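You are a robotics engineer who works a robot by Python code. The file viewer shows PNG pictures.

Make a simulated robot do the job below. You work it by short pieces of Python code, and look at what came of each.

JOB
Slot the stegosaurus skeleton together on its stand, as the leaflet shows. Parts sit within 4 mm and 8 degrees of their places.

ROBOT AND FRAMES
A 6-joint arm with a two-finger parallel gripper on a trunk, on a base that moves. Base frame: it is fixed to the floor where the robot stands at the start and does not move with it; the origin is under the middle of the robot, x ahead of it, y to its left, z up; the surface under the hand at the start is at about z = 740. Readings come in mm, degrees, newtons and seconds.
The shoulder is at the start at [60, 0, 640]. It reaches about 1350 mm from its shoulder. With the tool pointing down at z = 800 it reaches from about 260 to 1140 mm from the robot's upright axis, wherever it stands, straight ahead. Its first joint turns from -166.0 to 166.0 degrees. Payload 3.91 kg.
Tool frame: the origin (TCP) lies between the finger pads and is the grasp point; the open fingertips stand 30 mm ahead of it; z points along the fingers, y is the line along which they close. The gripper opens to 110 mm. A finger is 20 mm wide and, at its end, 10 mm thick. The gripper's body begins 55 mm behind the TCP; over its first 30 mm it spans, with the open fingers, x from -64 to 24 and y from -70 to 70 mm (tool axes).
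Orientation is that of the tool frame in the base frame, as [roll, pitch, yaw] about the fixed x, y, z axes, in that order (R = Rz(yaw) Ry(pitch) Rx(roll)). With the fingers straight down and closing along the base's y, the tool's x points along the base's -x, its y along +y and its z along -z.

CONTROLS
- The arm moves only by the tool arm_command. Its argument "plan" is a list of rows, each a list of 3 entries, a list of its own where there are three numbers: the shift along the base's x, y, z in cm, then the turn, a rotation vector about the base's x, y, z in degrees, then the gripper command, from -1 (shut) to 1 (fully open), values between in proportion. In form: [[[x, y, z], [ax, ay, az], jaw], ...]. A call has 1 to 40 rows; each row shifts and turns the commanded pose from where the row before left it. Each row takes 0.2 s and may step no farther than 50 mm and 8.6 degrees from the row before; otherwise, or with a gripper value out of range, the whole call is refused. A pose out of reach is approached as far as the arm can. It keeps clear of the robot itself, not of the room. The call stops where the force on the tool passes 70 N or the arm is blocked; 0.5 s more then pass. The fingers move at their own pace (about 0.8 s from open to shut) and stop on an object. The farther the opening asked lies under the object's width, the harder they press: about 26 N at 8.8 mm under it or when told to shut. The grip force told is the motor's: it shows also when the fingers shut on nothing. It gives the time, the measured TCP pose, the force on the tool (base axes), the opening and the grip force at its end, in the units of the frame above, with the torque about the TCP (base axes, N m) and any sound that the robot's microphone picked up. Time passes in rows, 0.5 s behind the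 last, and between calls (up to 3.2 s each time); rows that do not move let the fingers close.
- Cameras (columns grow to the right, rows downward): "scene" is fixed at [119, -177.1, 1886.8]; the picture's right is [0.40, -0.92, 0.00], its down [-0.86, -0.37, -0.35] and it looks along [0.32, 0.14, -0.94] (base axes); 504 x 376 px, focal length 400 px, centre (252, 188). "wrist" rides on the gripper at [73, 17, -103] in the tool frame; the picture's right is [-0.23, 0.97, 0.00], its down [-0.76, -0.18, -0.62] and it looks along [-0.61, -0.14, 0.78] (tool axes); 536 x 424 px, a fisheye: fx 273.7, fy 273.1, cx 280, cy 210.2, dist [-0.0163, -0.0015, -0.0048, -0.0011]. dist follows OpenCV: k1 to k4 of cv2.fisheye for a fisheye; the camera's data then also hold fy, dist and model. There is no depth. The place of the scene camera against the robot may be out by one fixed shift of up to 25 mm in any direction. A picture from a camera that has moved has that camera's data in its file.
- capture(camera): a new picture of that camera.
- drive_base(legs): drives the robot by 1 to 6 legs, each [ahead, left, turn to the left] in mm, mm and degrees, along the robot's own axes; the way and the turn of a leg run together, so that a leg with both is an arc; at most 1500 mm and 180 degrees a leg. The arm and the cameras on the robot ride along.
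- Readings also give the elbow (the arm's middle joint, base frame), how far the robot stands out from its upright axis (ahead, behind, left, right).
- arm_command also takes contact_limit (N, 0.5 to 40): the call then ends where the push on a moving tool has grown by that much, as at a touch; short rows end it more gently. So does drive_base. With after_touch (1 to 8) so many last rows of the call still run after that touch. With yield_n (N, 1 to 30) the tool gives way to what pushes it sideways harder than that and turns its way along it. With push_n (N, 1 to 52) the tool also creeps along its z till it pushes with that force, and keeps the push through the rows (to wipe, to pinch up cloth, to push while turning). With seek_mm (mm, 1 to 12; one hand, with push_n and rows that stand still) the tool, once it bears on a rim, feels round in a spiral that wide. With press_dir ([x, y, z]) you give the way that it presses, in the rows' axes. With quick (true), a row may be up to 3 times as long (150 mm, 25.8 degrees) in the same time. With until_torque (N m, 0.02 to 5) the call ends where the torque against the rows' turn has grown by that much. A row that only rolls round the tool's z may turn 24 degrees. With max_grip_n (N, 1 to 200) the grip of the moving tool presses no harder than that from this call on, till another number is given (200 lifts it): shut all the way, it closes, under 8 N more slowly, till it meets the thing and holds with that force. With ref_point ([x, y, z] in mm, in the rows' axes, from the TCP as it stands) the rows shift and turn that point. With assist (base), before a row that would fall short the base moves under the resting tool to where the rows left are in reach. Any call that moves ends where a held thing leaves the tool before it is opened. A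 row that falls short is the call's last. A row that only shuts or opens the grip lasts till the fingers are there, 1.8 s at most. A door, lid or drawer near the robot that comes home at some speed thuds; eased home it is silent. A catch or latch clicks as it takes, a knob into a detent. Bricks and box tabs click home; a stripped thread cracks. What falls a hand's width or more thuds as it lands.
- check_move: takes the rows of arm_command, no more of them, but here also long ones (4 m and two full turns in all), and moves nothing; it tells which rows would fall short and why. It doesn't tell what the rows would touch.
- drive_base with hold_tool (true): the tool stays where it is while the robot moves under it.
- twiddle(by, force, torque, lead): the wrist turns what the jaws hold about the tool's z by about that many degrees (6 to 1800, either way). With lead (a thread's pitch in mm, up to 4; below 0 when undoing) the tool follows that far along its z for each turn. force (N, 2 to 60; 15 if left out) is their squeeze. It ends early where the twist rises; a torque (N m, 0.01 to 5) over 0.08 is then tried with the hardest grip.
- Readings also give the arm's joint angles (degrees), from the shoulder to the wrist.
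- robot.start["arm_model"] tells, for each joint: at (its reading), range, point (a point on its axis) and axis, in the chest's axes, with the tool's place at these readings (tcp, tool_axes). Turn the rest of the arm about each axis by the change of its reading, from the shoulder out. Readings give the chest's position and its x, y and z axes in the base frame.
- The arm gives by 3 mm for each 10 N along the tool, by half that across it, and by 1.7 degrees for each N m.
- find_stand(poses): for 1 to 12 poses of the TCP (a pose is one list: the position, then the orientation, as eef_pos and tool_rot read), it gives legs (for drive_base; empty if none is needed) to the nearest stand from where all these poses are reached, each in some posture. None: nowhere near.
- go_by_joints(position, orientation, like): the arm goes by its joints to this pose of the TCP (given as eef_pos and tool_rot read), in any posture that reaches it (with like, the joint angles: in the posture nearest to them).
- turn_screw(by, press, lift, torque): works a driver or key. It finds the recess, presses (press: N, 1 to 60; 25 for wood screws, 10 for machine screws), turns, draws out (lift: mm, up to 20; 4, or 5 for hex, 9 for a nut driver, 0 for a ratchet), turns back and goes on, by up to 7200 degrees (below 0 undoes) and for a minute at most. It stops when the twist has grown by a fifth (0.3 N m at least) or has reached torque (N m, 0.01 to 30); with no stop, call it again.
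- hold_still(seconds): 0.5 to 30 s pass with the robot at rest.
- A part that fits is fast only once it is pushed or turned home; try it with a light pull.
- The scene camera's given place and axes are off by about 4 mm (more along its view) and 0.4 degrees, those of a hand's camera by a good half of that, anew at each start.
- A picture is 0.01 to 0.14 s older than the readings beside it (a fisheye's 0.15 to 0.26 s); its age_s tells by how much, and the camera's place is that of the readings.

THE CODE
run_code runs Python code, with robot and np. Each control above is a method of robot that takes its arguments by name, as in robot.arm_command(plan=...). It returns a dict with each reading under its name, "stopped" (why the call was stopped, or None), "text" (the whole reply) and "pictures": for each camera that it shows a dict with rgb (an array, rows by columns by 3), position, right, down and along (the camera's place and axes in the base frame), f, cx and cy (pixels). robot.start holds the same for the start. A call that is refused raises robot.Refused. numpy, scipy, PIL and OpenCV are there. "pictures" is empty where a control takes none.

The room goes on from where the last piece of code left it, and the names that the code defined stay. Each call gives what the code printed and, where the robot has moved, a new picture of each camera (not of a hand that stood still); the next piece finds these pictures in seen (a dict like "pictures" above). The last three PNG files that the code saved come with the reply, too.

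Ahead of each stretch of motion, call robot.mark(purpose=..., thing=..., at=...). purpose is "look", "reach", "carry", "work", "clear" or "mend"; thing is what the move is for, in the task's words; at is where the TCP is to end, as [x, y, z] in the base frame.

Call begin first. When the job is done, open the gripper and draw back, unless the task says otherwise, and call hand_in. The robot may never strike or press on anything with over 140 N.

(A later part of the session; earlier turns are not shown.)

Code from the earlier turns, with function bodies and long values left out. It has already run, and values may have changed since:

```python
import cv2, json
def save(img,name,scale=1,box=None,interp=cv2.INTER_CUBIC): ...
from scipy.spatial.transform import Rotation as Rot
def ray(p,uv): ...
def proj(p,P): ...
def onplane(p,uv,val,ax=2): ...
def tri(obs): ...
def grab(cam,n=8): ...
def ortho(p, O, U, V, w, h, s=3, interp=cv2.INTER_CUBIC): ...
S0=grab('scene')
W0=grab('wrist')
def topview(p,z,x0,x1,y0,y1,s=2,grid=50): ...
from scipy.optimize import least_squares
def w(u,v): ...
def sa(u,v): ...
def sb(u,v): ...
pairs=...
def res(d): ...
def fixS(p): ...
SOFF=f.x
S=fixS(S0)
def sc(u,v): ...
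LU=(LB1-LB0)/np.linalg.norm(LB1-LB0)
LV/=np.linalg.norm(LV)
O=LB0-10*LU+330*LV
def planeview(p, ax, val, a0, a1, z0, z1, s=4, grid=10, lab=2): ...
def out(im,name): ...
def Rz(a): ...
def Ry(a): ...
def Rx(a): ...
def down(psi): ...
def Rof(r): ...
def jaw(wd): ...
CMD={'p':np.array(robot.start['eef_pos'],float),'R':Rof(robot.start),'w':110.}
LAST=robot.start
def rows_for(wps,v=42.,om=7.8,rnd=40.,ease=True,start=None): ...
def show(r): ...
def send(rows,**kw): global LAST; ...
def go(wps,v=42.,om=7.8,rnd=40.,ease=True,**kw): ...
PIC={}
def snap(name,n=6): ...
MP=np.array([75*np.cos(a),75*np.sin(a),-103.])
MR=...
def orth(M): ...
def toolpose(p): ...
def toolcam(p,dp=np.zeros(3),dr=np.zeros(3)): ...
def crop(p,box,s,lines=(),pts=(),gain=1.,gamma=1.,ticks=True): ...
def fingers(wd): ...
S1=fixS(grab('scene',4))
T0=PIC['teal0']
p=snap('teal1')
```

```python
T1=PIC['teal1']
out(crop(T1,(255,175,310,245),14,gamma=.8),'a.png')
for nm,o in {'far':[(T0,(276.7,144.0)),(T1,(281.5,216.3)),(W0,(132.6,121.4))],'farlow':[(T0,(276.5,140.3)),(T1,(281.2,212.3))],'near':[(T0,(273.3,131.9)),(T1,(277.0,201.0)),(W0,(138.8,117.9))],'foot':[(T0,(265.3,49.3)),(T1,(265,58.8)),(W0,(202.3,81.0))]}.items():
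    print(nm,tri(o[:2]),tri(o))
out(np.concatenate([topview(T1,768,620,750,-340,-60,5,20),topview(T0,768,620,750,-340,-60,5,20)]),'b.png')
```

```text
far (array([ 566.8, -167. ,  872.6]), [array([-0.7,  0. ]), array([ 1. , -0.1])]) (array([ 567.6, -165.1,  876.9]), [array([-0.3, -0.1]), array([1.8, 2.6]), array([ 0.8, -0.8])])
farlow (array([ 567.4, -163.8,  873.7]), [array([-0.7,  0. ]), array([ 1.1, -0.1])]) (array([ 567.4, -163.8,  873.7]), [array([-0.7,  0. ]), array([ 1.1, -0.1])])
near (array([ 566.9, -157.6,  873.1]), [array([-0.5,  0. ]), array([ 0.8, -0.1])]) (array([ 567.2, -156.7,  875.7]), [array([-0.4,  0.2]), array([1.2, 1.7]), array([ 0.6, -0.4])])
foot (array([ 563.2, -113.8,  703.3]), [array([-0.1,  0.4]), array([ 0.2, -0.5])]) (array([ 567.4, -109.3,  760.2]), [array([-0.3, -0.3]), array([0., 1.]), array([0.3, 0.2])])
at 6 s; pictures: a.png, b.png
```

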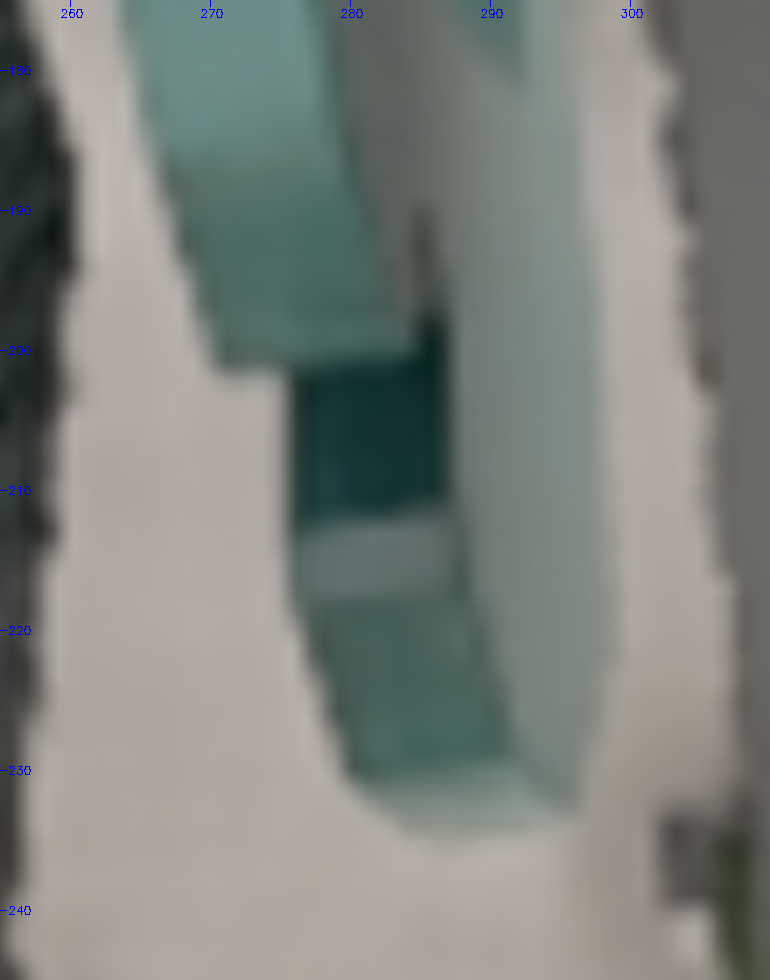

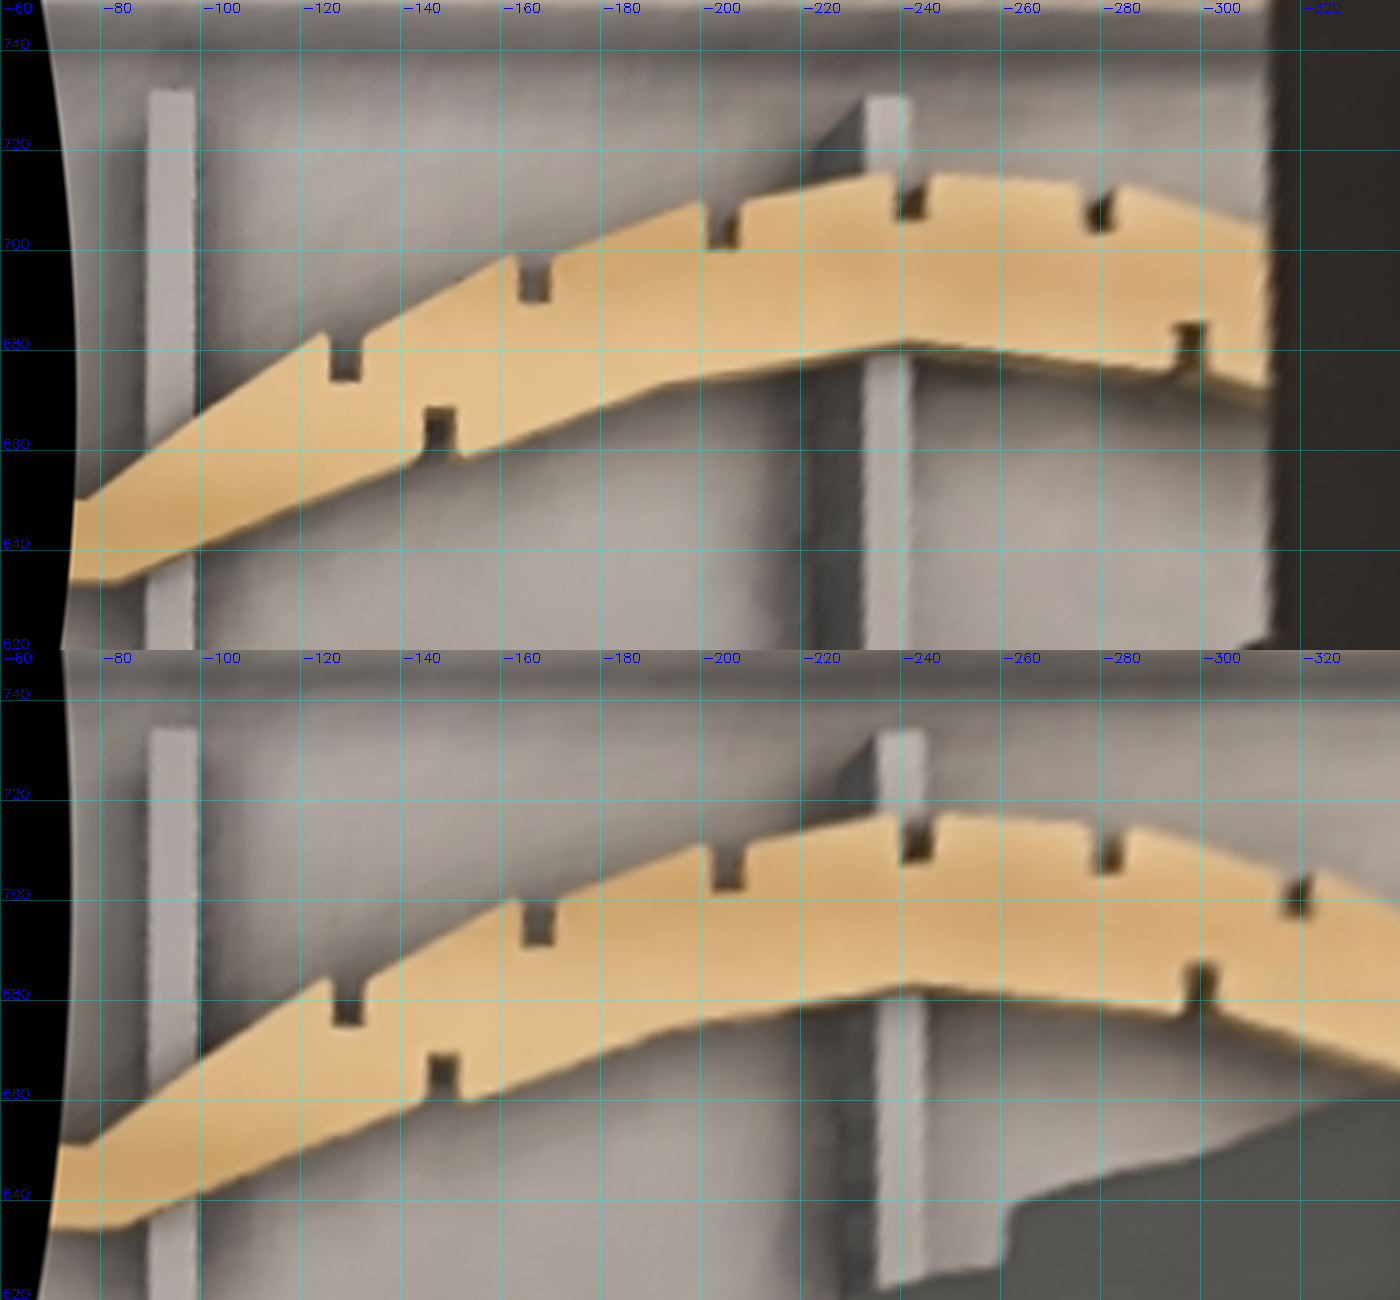

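```python
AM=robot.start['arm_model'];AT=np.array(AM['at']);APT=np.array(AM['point']);AAX=np.array(AM['axis'])
CH_P=np.array(robot.start['chest position']);CH_R=np.array(robot.start['chest axes']).T
def fk(q):
    R=np.eye(3);t=np.zeros(3);T=[]
    for i in range(7):
        if np.linalg.norm(AAX[i])>0:
            Ri=Rot.from_rotvec(AAX[i]/np.linalg.norm(AAX[i])*np.radians(q[i]-AT[i])).as_matrix()
            t=t+R@(APT[i]-Ri@APT[i]);R=R@Ri
        T.append((CH_R@R,CH_R@t+CH_P))
    pts=[T[i][0]@APT[i]+T[i][1] for i in range(7)]
    tcp=T[6][0]@np.array(AM['tcp'])+T[6][1];Rt=T[6][0]@np.array(AM['tool_axes']).T
    return tcp,Rt,pts,T
def ik(p,R,q0):
    idx=[0,1,3,4,5,6]
    def f(x):
        q=np.zeros(7);q[idx]=x;t,Rt,_,_=fk(q)
        return np.r_[t-p,200*Rot.from_matrix(Rt@R.T).as_rotvec()]
    s=least_squares(f,np.array(q0,float)[idx]);q=np.zeros(7);q[idx]=s.x;return q
def armspheres(q):
    tcp,Rt,pts,T=fk(q);sp=[]
    ax5=T[4][0]@AAX[4];e=pts[5]-ax5*550
    for u in np.linspace(0,1,24): sp.append((e+(pts[5]-e)*u,62-22*min(1,u*1.6),'fore'))
    ax6=T[5][0]@AAX[5]
    for d in(-28,0,20): sp.append((pts[5]+ax6*d,48,'wrist'))
    for z in(-170,-140,-110): sp.append((tcp+Rt@[0,0,z],45,'neck'))
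    for y in(-60,-30,0,30,60):
        for x in(0,-40):
            for z in(-80,-105): sp.append((tcp+Rt@[x,y,z],27,'body'))
    sp.append((tcp+Rt@[78,18,-120],36,'cam'))
    return sp
NUT=[((438,450,z),31) for z in range(950,1031,20)]+[((438,450,1075),14)]+[((x,452,z),r) for x,r in((384,15),(495,15),(420,32),(458,32)) for z in range(830,931,20)]+[((438,450,z),42) for z in (780,810,840)]
def clear(p,R,q0):
    q=ik(np.array(p,float),R,q0);best={}
    for c,r,n in armspheres(q):
        d=min(np.linalg.norm(c-np.array(a))-b for a,b in NUT)-r;best[n]=min(best.get(n,1e9),round(d))
    return q,best
def drawarm(Sx,q,name):
    im=cv2.resize(Sx['rgb'],None,fx=2.6,fy=2.6,interpolation=cv2.INTER_CUBIC)
    for c,r,n in armspheres(q)+[(np.array(a,float),b,'n') for a,b in NUT]:
        u=(proj(Sx,c)+.5)*2.6;d=(c-Sx['position'])@Sx['along'];cv2.circle(im,(int(u[0]),int(u[1])),int(r*400/d*2.6),(255,255,0),1)
    out(im,name)
drawarm(fixS(LAST['pictures']['scene']),LAST['joint angles'],'a.png');drawarm(S,robot.start['joint angles'],'b.png')
for p_,R_ in [([616,498,866],down(0)),([616,498,915],down(0)),([616,338,885],down(0)),([612,595,880],down(-90)),([612,595,930],down(-90))]:
    print(p_,*clear(p_,R_,LAST['joint angles']))
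```

```text
Traceback (most recent call last):
  File "code12", line 43, in <module>
    drawarm(fixS(LAST['pictures']['scene']),LAST['joint angles'],'a.png');drawarm(S,robot.start['joint angles'],'b.png')
                 ~~~~~~~~~~~~~~~~^^^^^^^^^
KeyError: 'scene'
at 6 s; pictures: none, as the robot has not moved
```

```python
print(LAST['pictures'].keys())
drawarm(fixS(grab('scene',1)),LAST['joint angles'],'a.png');drawarm(S,robot.start['joint angles'],'b.png')
for p_,R_ in [([616,498,866],down(0)),([616,498,915],down(0)),([616,338,885],down(0)),([612,595,880],down(-90)),([612,595,930],down(-90))]:
    print(p_,*clear(p_,R_,LAST['joint angles']))
```

```text
dict_keys([])
[616, 498, 866] [-41.8  16.5   0.   91.5   0.   72.   41.8] {'fore': 42, 'wrist': 102, 'neck': 77, 'body': 81, 'cam': 44}
[616, 498, 915] [-41.8  15.6   0.   87.6   0.   76.9  41.8] {'fore': 62, 'wrist': 119, 'neck': 101, 'body': 96, 'cam': 53}
[616, 338, 885] [-31.2   7.1   0.  101.8   0.   71.1  31.2] {'fore': 136, 'wrist': 123, 'neck': 118, 'body': 95, 'cam': 70}
[612, 595, 880] [-47.1  22.5   0.   81.2   0.   76.2 137.1] {'fore': 15, 'wrist': 153, 'neck': 134, 'body': 79, 'cam': 217}
[612, 595, 930] [-47.1  22.    0.   76.9   0.   81.2 137.1] {'fore': 43, 'wrist': 169, 'neck': 151, 'body': 97, 'cam': 228}
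at 6 s; pictures: a.png, b.png
```

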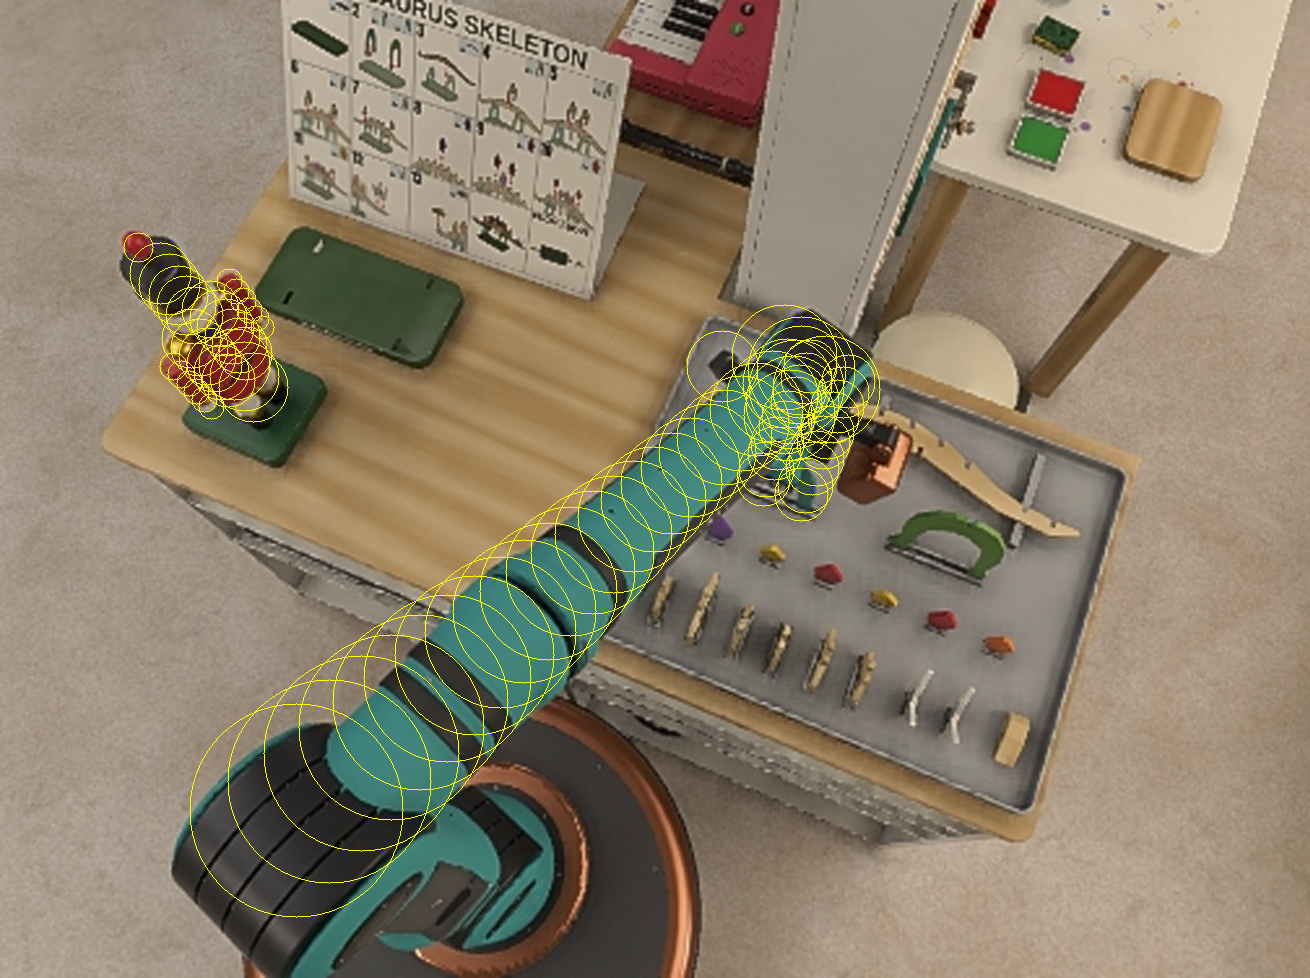

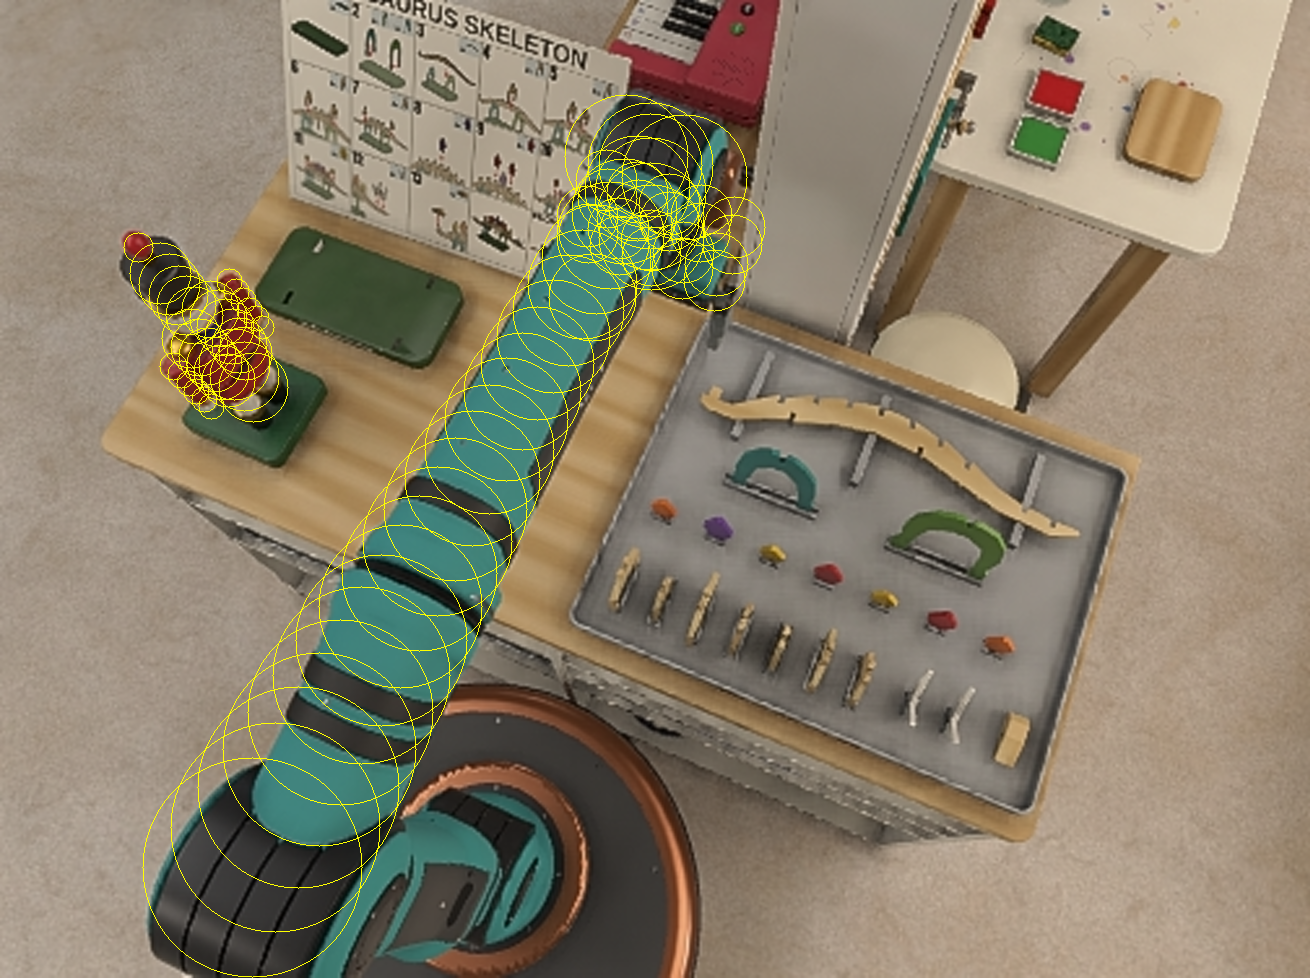

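```python
robot.mark(purpose='reach',thing='teal front legs',at=[568,-162,866])
r=send([[[0,0,0],[0,0,0],-1]])
p=snap('teal2');print(toolpose(p)[0])
out(crop(p,(200,20,360,280),4),'b.png')
```

```text
t 6.8 pos [567.7, -160.4, 865.8] err [-0.3  1.6 -0.2] rerr [-0.0, -0.1, -0.2] F [-0.1, -0.4, 0.0] M [-0.08, 0.0, 0.02] w 5.8 g 25.4 stop None
    ['mean force: [0.55, -0.11, 0.42]', "joints allow a turn about the tool's z of: [100.0, -240.0]"]
[ 567.9 -161.4  868.6]
at 7 s; pictures: scene, wrist, b.png
```

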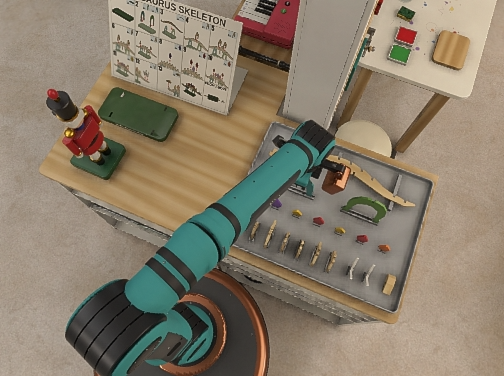

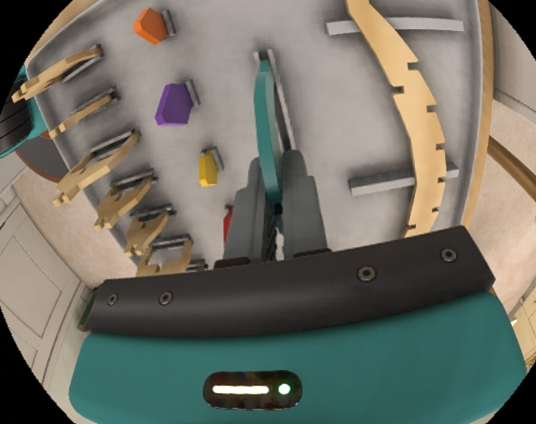

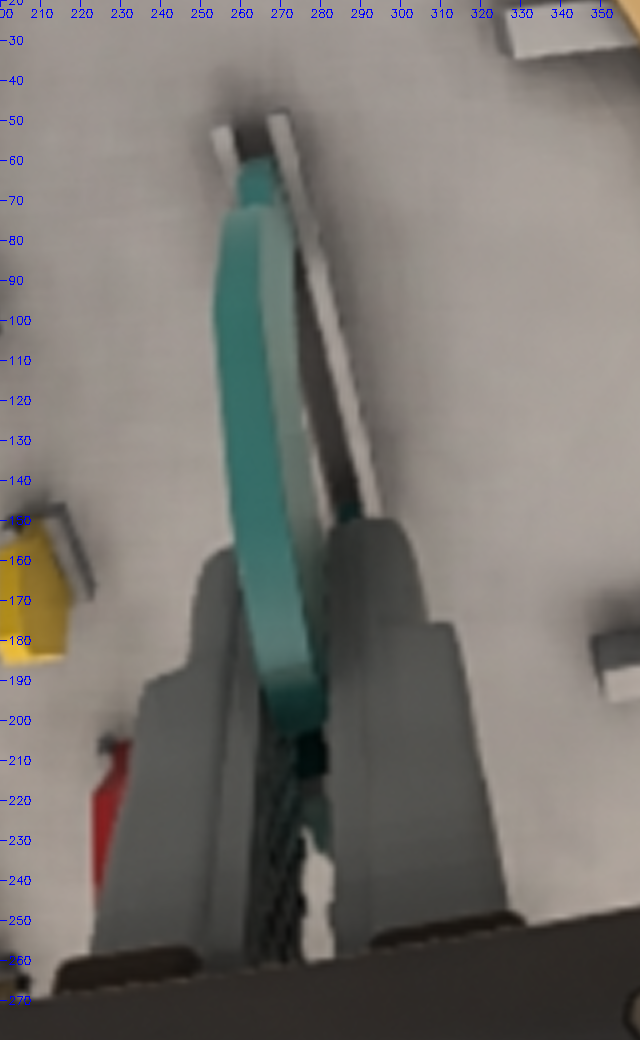

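```python
CMD['w']=0.
robot.mark(purpose='carry',thing='teal front legs',at=[616,498,915])
r=go([([568,-162,930],None,None),([610,330,935],down(0),None),([616,498,915],None,None)],rnd=25)
p=snap('teal3');print(toolpose(p)[0])
out(crop(p,(0,0,536,300),2.7),'a.png')
out(crop(p,(200,20,360,280),4),'b.png')
```

```text
t 12.0 pos [613.5, 497.6, 915.9] err [-2.5 -0.4  0.9] rerr [0.1, 0.1, -0.1] F [-0.1, 0.3, -0.4] M [0.04, 0.03, 0.02] w 5.8 g 25.6 stop None
    ["joints allow a turn about the tool's z of: [130.0, -210.0]"]
[614.3 497.9 917.1]
at 12 s; pictures: scene, wrist, a.png, b.png
```

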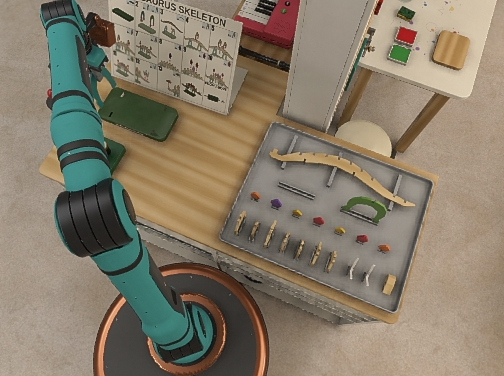

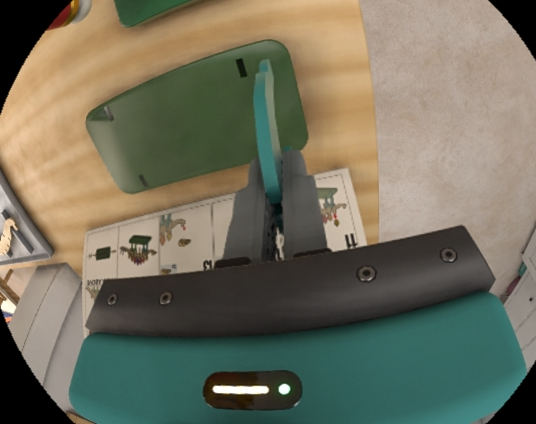

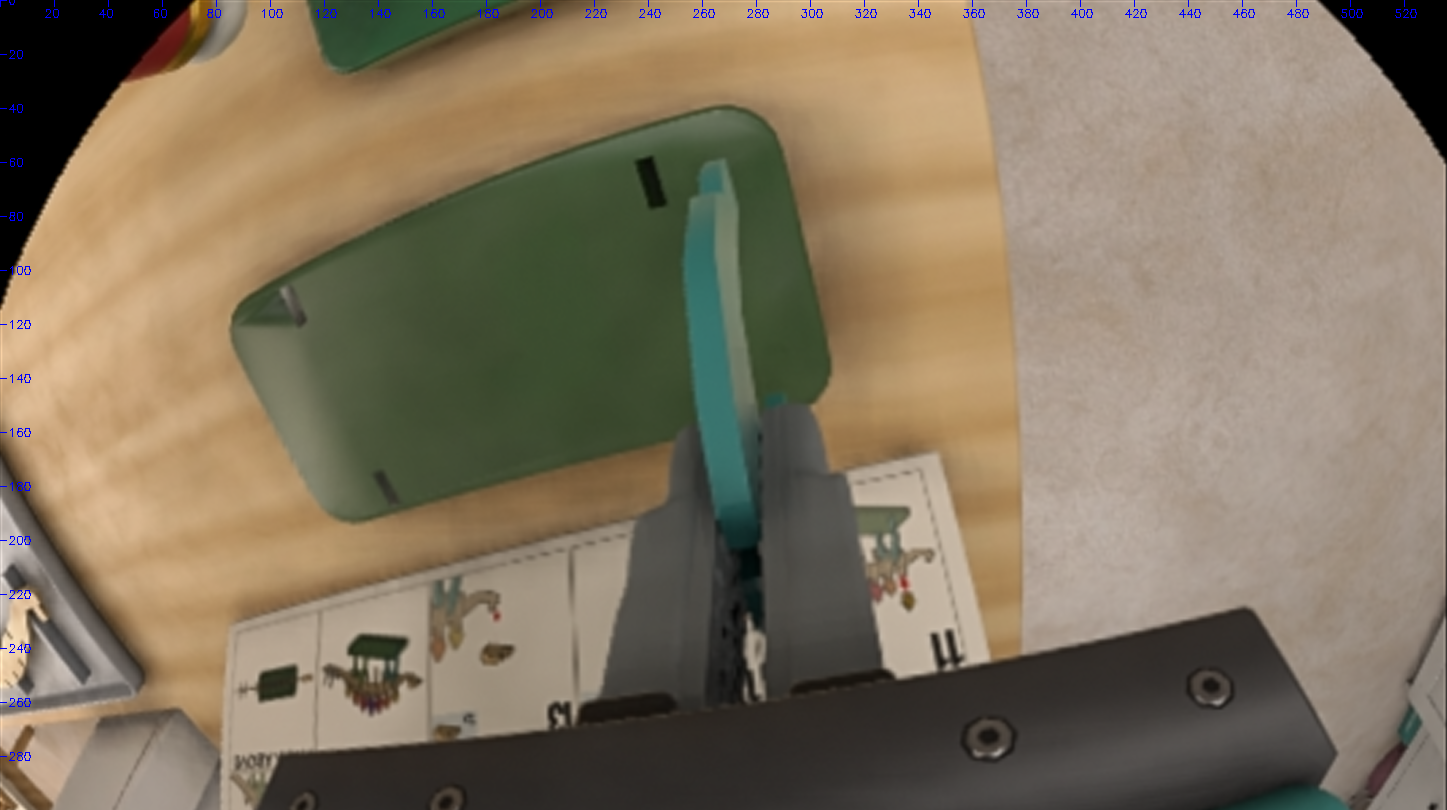

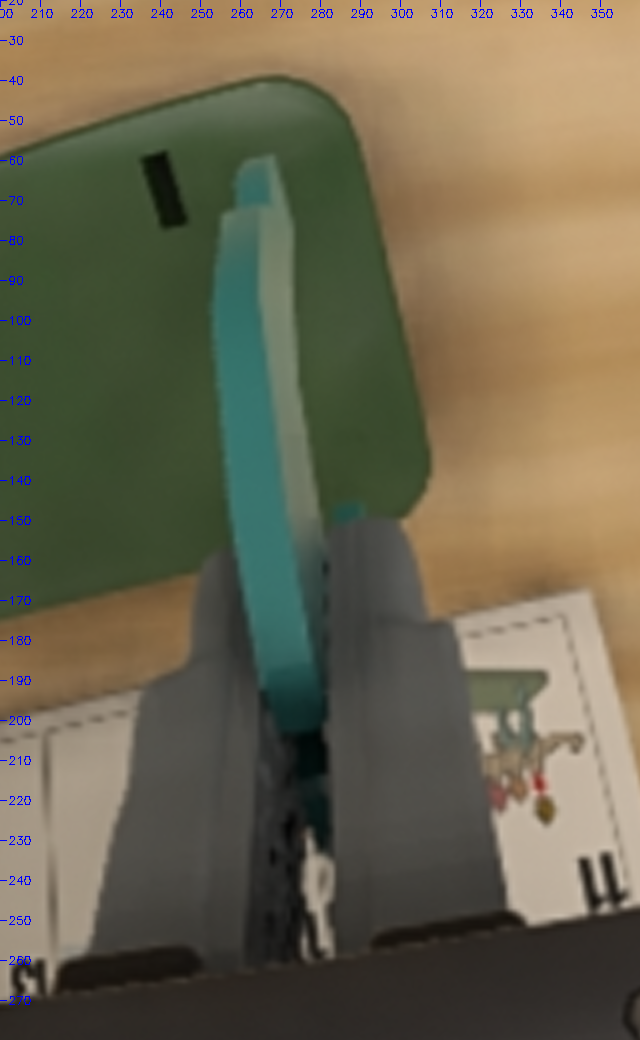

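```python
T3=PIC['teal3']
a=crop(T3,(90,90,130,130),14,gamma=.6);b=crop(T3,(122,160,162,200),14,gamma=.6);c=crop(T3,(222,48,262,88),14,gamma=.6)
out(np.concatenate([a,b,c],1)[:, :],'a.png')
a=crop(W0,(460,26,500,66),14,gamma=.6);b=crop(W0,(460,78,500,118),14,gamma=.6);c=crop(W0,(505,75,545,115),14,gamma=.6)
out(np.concatenate([a,b,c],1),'b.png')
out(np.concatenate([topview(T3,752,540,700,260,560,4,20),topview(W0,752,540,700,260,560,4,20)]),'c.png')
```

```text
at 12 s; pictures: a.png, b.png, c.png
```

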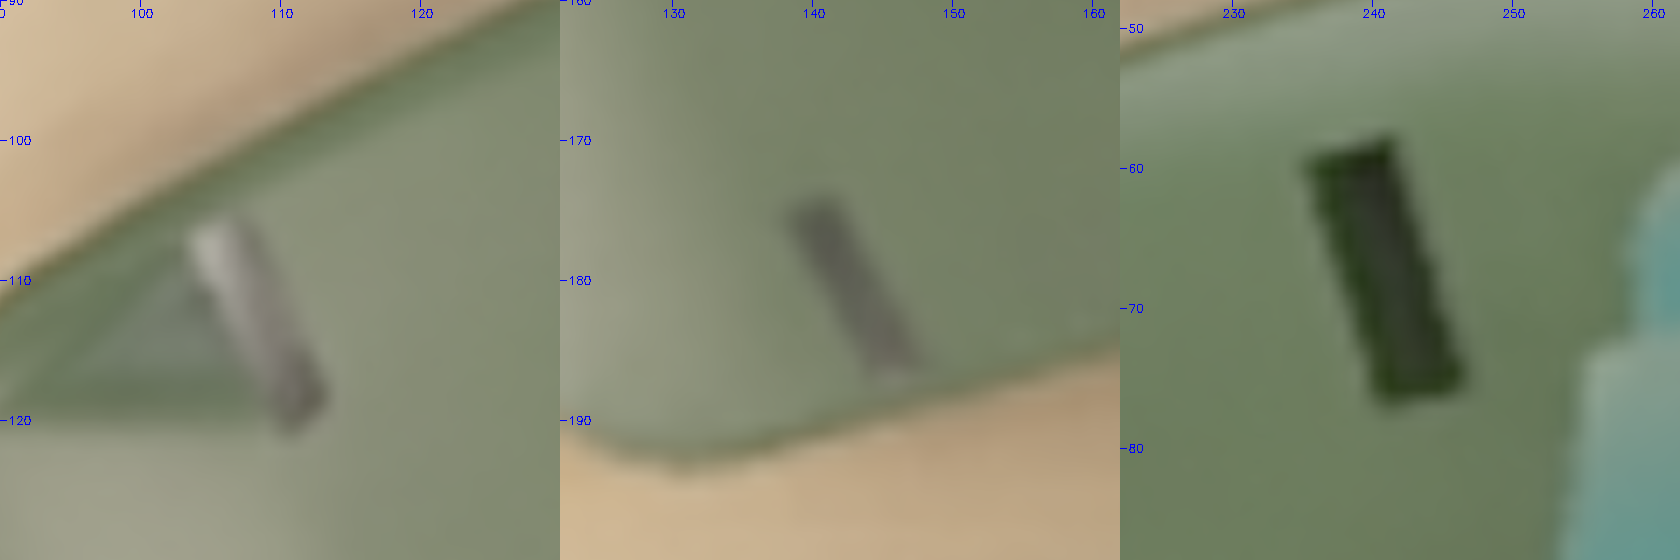

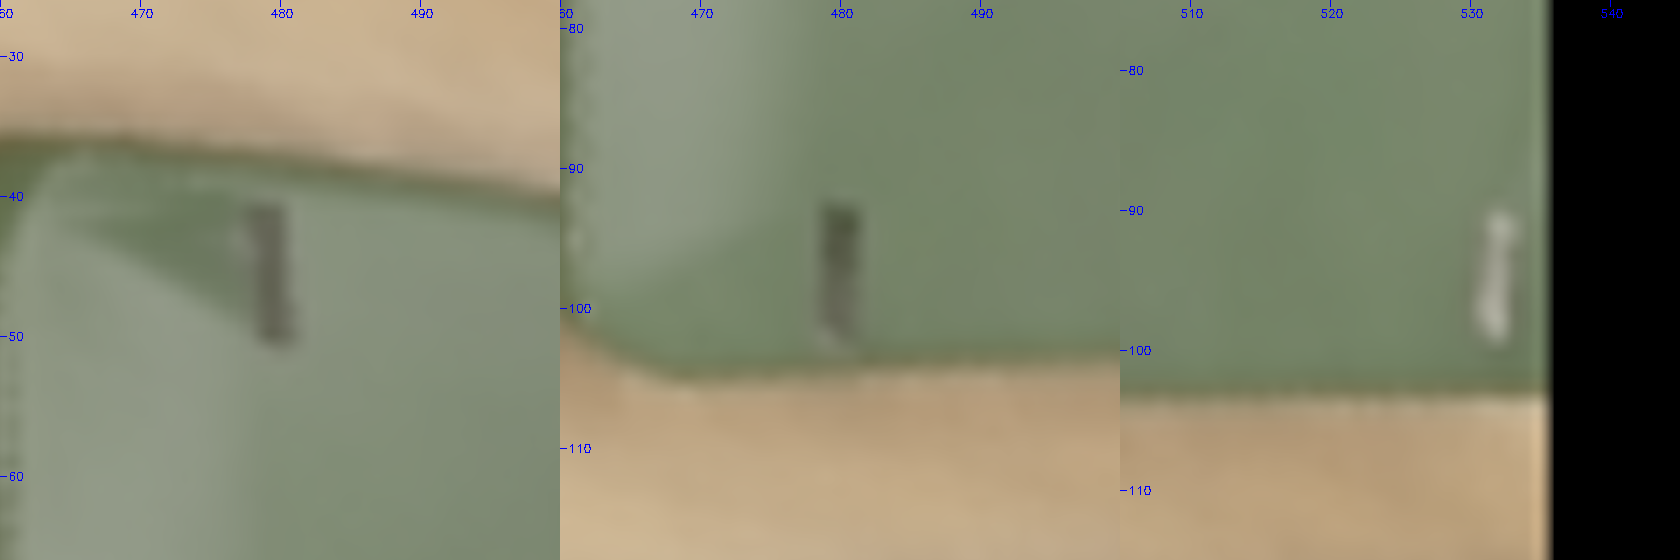

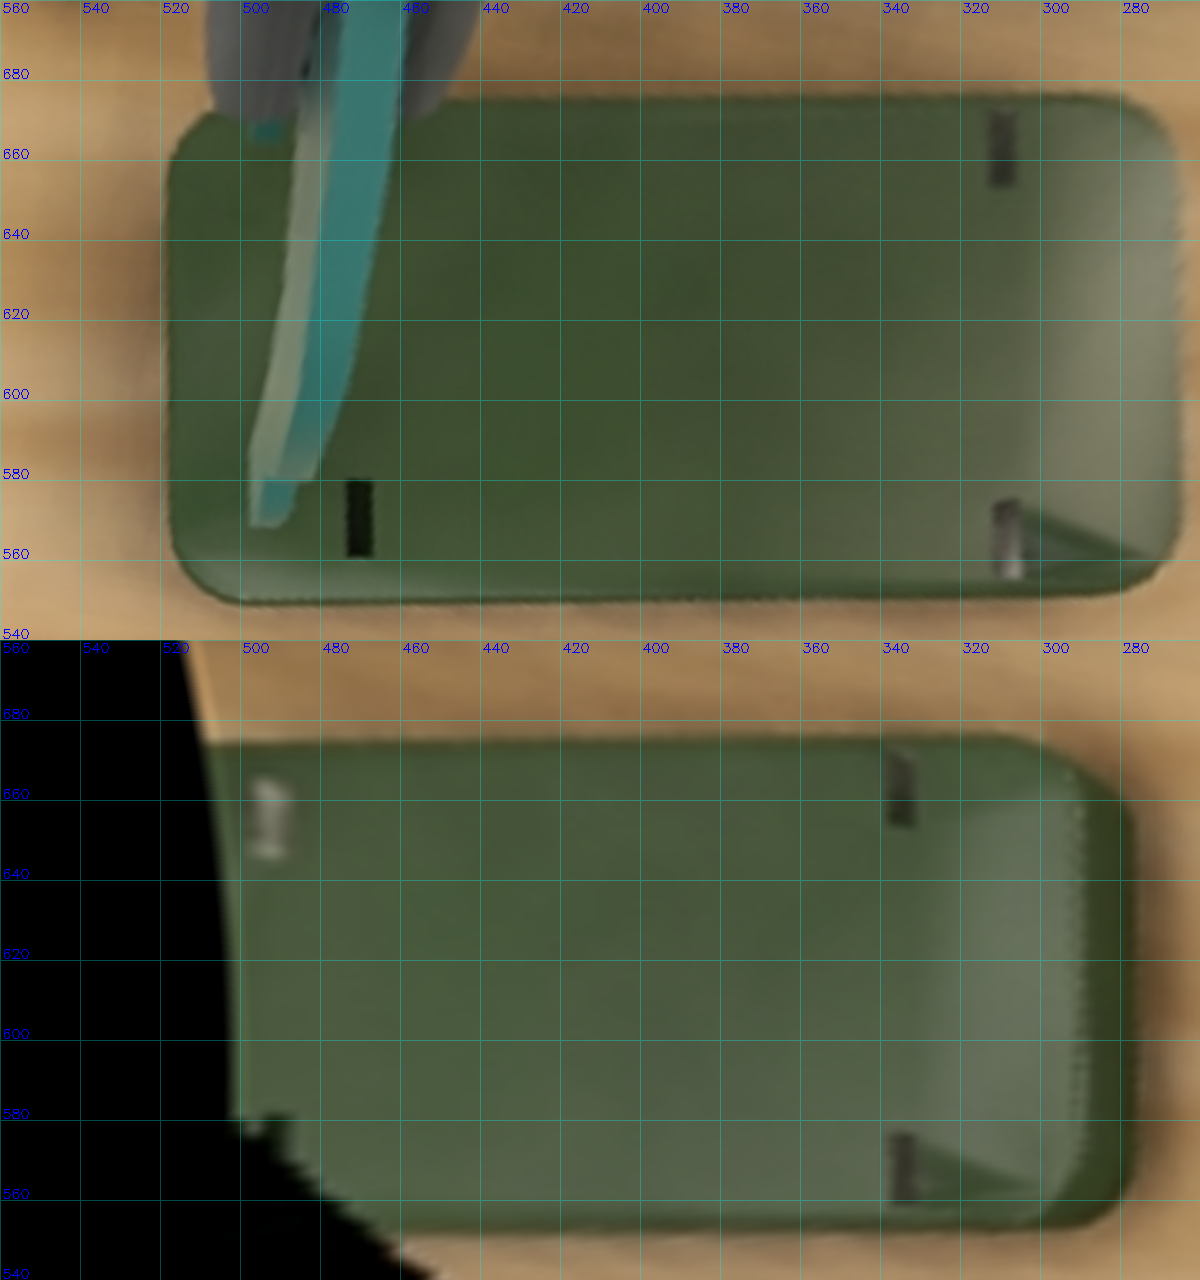

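```python
from scipy import ndimage as ndi
DM=np.zeros(6)   # mount correction: position (tool axes), rotation (deg, tool axes)
COFF=np.array([-0.5,0.5,0.5])
def prior(p):
    t,R=toolpose(p);t2=.6*p['tcp']+.4*t
    R2=Rot.from_matrix(np.stack([R,p['Rt']])).mean().as_matrix()
    return t2,R2
def camat(p,t,R,dm=None):
    dm=DM if dm is None else dm
    q=dict(p);M=MR@Rot.from_rotvec(dm[3:],degrees=True).as_matrix().T@R.T
    q['position']=t+R@(MP+dm[:3]);q['right'],q['down'],q['along']=M;q['t']=t;q['R']=R;return q
POSE={}
def V(k):
    if k=='S': return SC
    return camat(PIC[k],*POSE.get(k,prior(PIC[k])))
SC=dict(S1)
def patch(p,P,n,h,s):
    n=np.array(n,float);U=np.cross(n,[1,0,0]) if abs(n[0])<.9 else np.cross(n,[0,0,1.]);U/=np.linalg.norm(U);W=np.cross(n,U)
    g=np.arange(-int(h*s),int(h*s)+1)/s;u,v=np.meshgrid(g,g)
    q=proj(p,P+u[...,None]*U+v[...,None]*W).astype(np.float32)
    im=cv2.remap(p['f32'].astype(np.float32),q[...,0],q[...,1],cv2.INTER_CUBIC)
    return im,U,W
def match(pr,pt,P,n,h=8,rng=5,s=3,blur=1.5):
    A,U,W=patch(pr,P,n,h,s);B,_,_=patch(pt,P,n,h+rng,s)
    A=cv2.GaussianBlur(A,(0,0),blur);B=cv2.GaussianBlur(B,(0,0),blur)
    c=cv2.matchTemplate(B,A,cv2.TM_CCOEFF_NORMED);i,j=np.unravel_index(np.argmax(c),c.shape)
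    if min(i,j)==0 or max(i,j)==c.shape[0]-1: return None,0
    dj=.5*(c[i,j-1]-c[i,j+1])/(c[i,j-1]-2*c[i,j]+c[i,j+1]);di=.5*(c[i-1,j]-c[i+1,j])/(c[i-1,j]-2*c[i,j]+c[i+1,j])
    m=(c.shape[0]-1)/2
    return proj(pt,P+U*(j+dj-m)/s+W*(i+di-m)/s),c[i,j]
OBS={}  # name -> {view: uv}
OBS['NR']={'teal3':(108.2,113.2),'start':(479.3,45.6),'S':sa(375,797)}
OBS['FR']={'teal3':(142.7,180.6),'start':(479.9,97.9),'S':sa(452,655)}
OBS['NL']={'teal3':(240.9,67.6),'S':sa(125,686)}
OBS['FL']={'start':(531.8,94.7),'S':sa(195,568)}
OBS['tfar']={'teal0':(276.7,144.0),'teal1':(281.7,217.4),'start':(132.6,121.4)}
OBS['tnear']={'teal0':(273.3,131.9),'teal1':(277.6,200.9),'start':(138.8,117.9)}
OBS['4']={'start':pairs['4'][0],'S':pairs['4'][1]};OBS['9']={'start':pairs['9'][0],'S':pairs['9'][1]}
def addauto(name,P,n,ref,others,thr=.8,**kw):
    P=np.array(P,float);o={ref:proj(V(ref),P)}
    for k in others:
        uv,c=match(V(ref),V(k),P,n,**kw)
        if c>thr: o[k]=uv
    if len(o)>1: OBS[name]=o
    return list(o)
for i,(x,y) in enumerate([(674,-128.8),(690,-166.5),(700,-204.5),(706,-242),(668,-147.8),(685,-298),(704,-280)]):
    P=onplane(V('teal1'),proj(T1,[x,y,768]),773)[0]
    print(i,addauto('sp%d'%i,P,[0,0,1],'teal1',['teal0']+(['start'] if i not in(2,) else [])+['S'],h=9))
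for i,(x,y) in enumerate([(732,-94),(731,-238)]):
    P=onplane(V('teal1'),proj(T1,[x,y,768]),767)[0]
    print(i,addauto('ri%d'%i,P,[0,0,1],'teal1',['teal0']+(['start'] if i==0 else []),h=8))
def BA(fixmount=False,verbose=True):
    global DM,SC
    views=sorted({k for o in OBS.values() for k in o if k!='S'});names=list(OBS)
    P0=np.array([tri([(V(k),uv) for k,uv in OBS[n].items()])[0] for n in names]);pri={k:prior(PIC[k]) for k in views}
    byv={k:([i for i,n in enumerate(names) if k in OBS[n]],np.array([OBS[n][k] for n in names if k in OBS[n]])) for k in views+['S']}
    def unpack(x):
        dm=x[:6];sc=dict(S1);sc['position']=np.array([119.,-177.1,1886.8])+x[6:9];Q=Rot.from_rotvec(x[9:12],degrees=True).as_matrix()
        for a in('right','down','along'): sc[a]=Q@S0[a]
        ps={k:(pri[k][0]+x[12+6*i:15+6*i],Rot.from_rotvec(x[15+6*i:18+6*i],degrees=True).as_matrix()@pri[k][1]) for i,k in enumerate(views)}
        return dm,sc,ps,x[12+6*len(views):].reshape(-1,3)
    def f(x,detail=False):
        dm,sc,ps,P=unpack(x);r=[dm[:3]/1.2,dm[3:]/.2,x[6:9]/20,x[9:12]/.3,(x[12:12+6*len(views)].reshape(-1,6)/[.5,.5,.5,.1,.1,.1]).ravel()];D={}
        for k,(ix,uv) in byv.items():
            if not ix: continue
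            e=proj(sc if k=='S' else camat(PIC[k],*ps[k],dm),P[ix])-uv;D[k]=e
            e=e/(.4 if k=='S' else .3);r.append((e/(1+e**2/4)**.25).ravel())
        return D if detail else np.concatenate(r)
    s=least_squares(f,np.r_[DM,SOFF,0,0,0,np.zeros(6*len(views)),P0.ravel()]);DM,SC,ps,P=unpack(s.x);POSE.update(ps)
    D=f(s.x,True)
    if verbose:
        print('mount',np.round(DM,2).tolist(),'scene',np.round(s.x[6:12],2).tolist())
        for k in views: print(k,np.round(ps[k][0]-PIC[k]['cmd']['p'],2).tolist(),np.round(Rot.from_matrix(ps[k][1]@PIC[k]['cmd']['R'].T).as_rotvec(degrees=True),2).tolist(),'rms',round(float(np.sqrt((D[k]**2).mean())),2),len(D[k]))
    return dict(zip(names,P))
PT=BA()
for k,v in PT.items(): print(k,v)
```

```text
0 ['teal1', 'teal0', 'start']
1 ['teal1', 'teal0', 'start']
2 ['teal1', 'teal0']
3 ['teal1', 'teal0']
4 ['teal1', 'teal0', 'start']
5 ['teal1', 'teal0']
6 ['teal1', 'teal0']
0 ['teal1', 'teal0', 'start']
1 ['teal1', 'teal0']
mount [-0.55, 0.88, -0.03, -0.09, -0.16, -0.18] scene [20.71, -20.38, -8.9, -0.19, -0.1, -0.01]
start [0.66, 0.61, 0.16] [0.02, 0.01, 0.05] rms 0.1 11
teal0 [-1.04, 0.9, -0.26] [0.06, 0.27, -0.07] rms 0.08 11
teal1 [-0.64, 1.13, 0.81] [-0.01, 0.18, -0.13] rms 0.07 11
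teal3 [-2.05, -0.26, 1.41] [0.1, 0.04, -0.07] rms 0.04 3
NR [565.  322.3 768.6]
FR [656.4 323.9 768.6]
NL [569.6 474.2 768.8]
FL [649.6 478.7 765.7]
tfar [ 568.5 -166.   875.8]
tnear [ 568.4 -157.9  873.8]
4 [846.2 309.2 973.5]
9 [803.3 307.3 897.6]
sp0 [ 676.1 -130.3  766.8]
sp1 [ 692.4 -168.3  766.9]
sp2 [ 703.1 -206.9  766.1]
sp3 [ 709.7 -245.3  765.5]
sp4 [ 670.1 -149.4  767. ]
sp5 [ 689.2 -303.9  764. ]
sp6 [ 708.2 -284.9  764.6]
ri0 [738.4 -95.3 761.5]
ri1 [ 740.2 -246.6  758.4]
at 12 s; pictures: none, as the robot has not moved
```

```python
def TC(p): return camat(p,np.zeros(3),np.eye(3))
def box_lines(x0,x1,y0,y1,z): return [[x0,y0,z],[x1,y0,z],[x1,y1,z],[x0,y1,z],[x0,y0,z]]
a=crop(TC(T3),(245,50,285,90),18,gamma=.8);b=crop(TC(T3),(265,125,305,165),18,gamma=.8)
out(np.concatenate([a,b],1),'a.png')
for uv in [(260,61),(265,59.5),(268.5,59),(258.8,71),(265.5,70.5),(255.5,72.7),(264.5,71.5),(283.5,146.7),(290,145.7)]:
    print(uv,[onplane(TC(T3),uv,z)[0].round(1).tolist() for z in(70,110,120)])
print(onplane(V('teal3'),[(235.2,59.3),(241.5,57.7),(246.7,75.5),(240.6,77)],768.6), V('teal3')['t'])
```

```text
(260, 61) [[54.1, 1.6, 70.0], [49.8, -2.2, 110.0], [48.7, -3.2, 120.0]]
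(265, 59.5) [[54.2, 4.8, 70.0], [50.0, 1.7, 110.0], [49.0, 1.0, 120.0]]
(268.5, 59) [[54.0, 6.9, 70.0], [49.8, 4.4, 110.0], [48.7, 3.7, 120.0]]
(258.8, 71) [[47.9, -0.8, 70.0], [42.2, -5.1, 110.0], [40.7, -6.2, 120.0]]
(265.5, 70.5) [[47.2, 3.3, 70.0], [41.3, -0.0, 110.0], [39.8, -0.9, 120.0]]
(255.5, 72.7) [[47.3, -3.0, 70.0], [41.5, -7.9, 110.0], [40.0, -9.1, 120.0]]
(264.5, 71.5) [[46.7, 2.6, 70.0], [40.7, -1.0, 110.0], [39.2, -1.9, 120.0]]
(283.5, 146.7) [[-7.9, 2.3, 70.0], [-26.5, -1.3, 110.0], [-31.1, -2.2, 120.0]]
(290, 145.7) [[-8.1, 6.9, 70.0], [-26.8, 4.3, 110.0], [-31.4, 3.7, 120.0]]
[[560.5 471.4 768.6]
 [560.7 477.2 768.6]
 [578.4 477.2 768.6]
 [578.3 471.5 768.6]] [614.  497.7 916.4]
at 12 s; pictures: a.png
```

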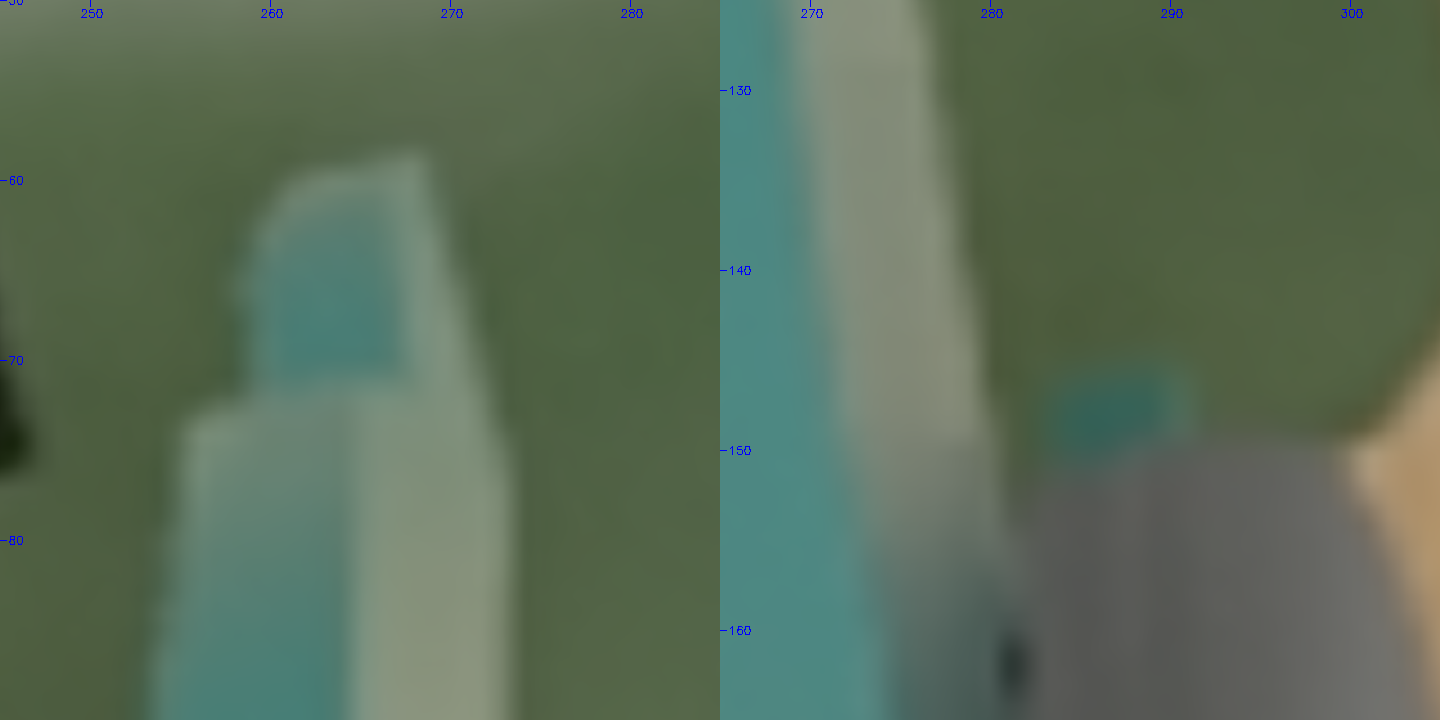

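```python
def goal_delta(view,ptool,target,Rnew_true):
    """CMD pose that takes tool point ptool to target with true orientation Rnew_true, given the estimated pose of a view"""
    v=V(view) if isinstance(view,str) else view
    dR=Rnew_true@v['R'].T
    tnew=np.array(target,float)-Rnew_true@np.array(ptool,float)
    return v['cmd']['p']+(tnew-v['t']), dR@v['cmd']['R']
pc,Rc=goal_delta('teal3',[40.6,.8,121],[569.5,474.3,768.6+3.5],down(.6));print(pc)
robot.mark(purpose='carry',thing='teal front legs',at=pc.tolist())
r=go([(pc+[0,0,6],Rc,None),(pc,None,None)],v=15)
p=snap('teal4');print(toolpose(p)[0])
out(crop(p,(40,0,380,260),4),'a.png')
out(crop(p,(240,40,310,170),8,gamma=.7),'b.png')
```

```text
[612.2 474.2 891.7]
t 13.5 pos [610.7, 473.4, 892.6] err [-1.5 -0.8  0.9] rerr [0.1, 0.14, -0.17] F [-0.5, -0.4, -0.4] M [0.0, -0.03, 0.02] w 5.8 g 25.7 stop None
    ["joints allow a turn about the tool's z of: [130.0, -210.0]"]
[611.3 473.8 894.2]
at 13 s; pictures: scene, wrist, a.png, b.png
```

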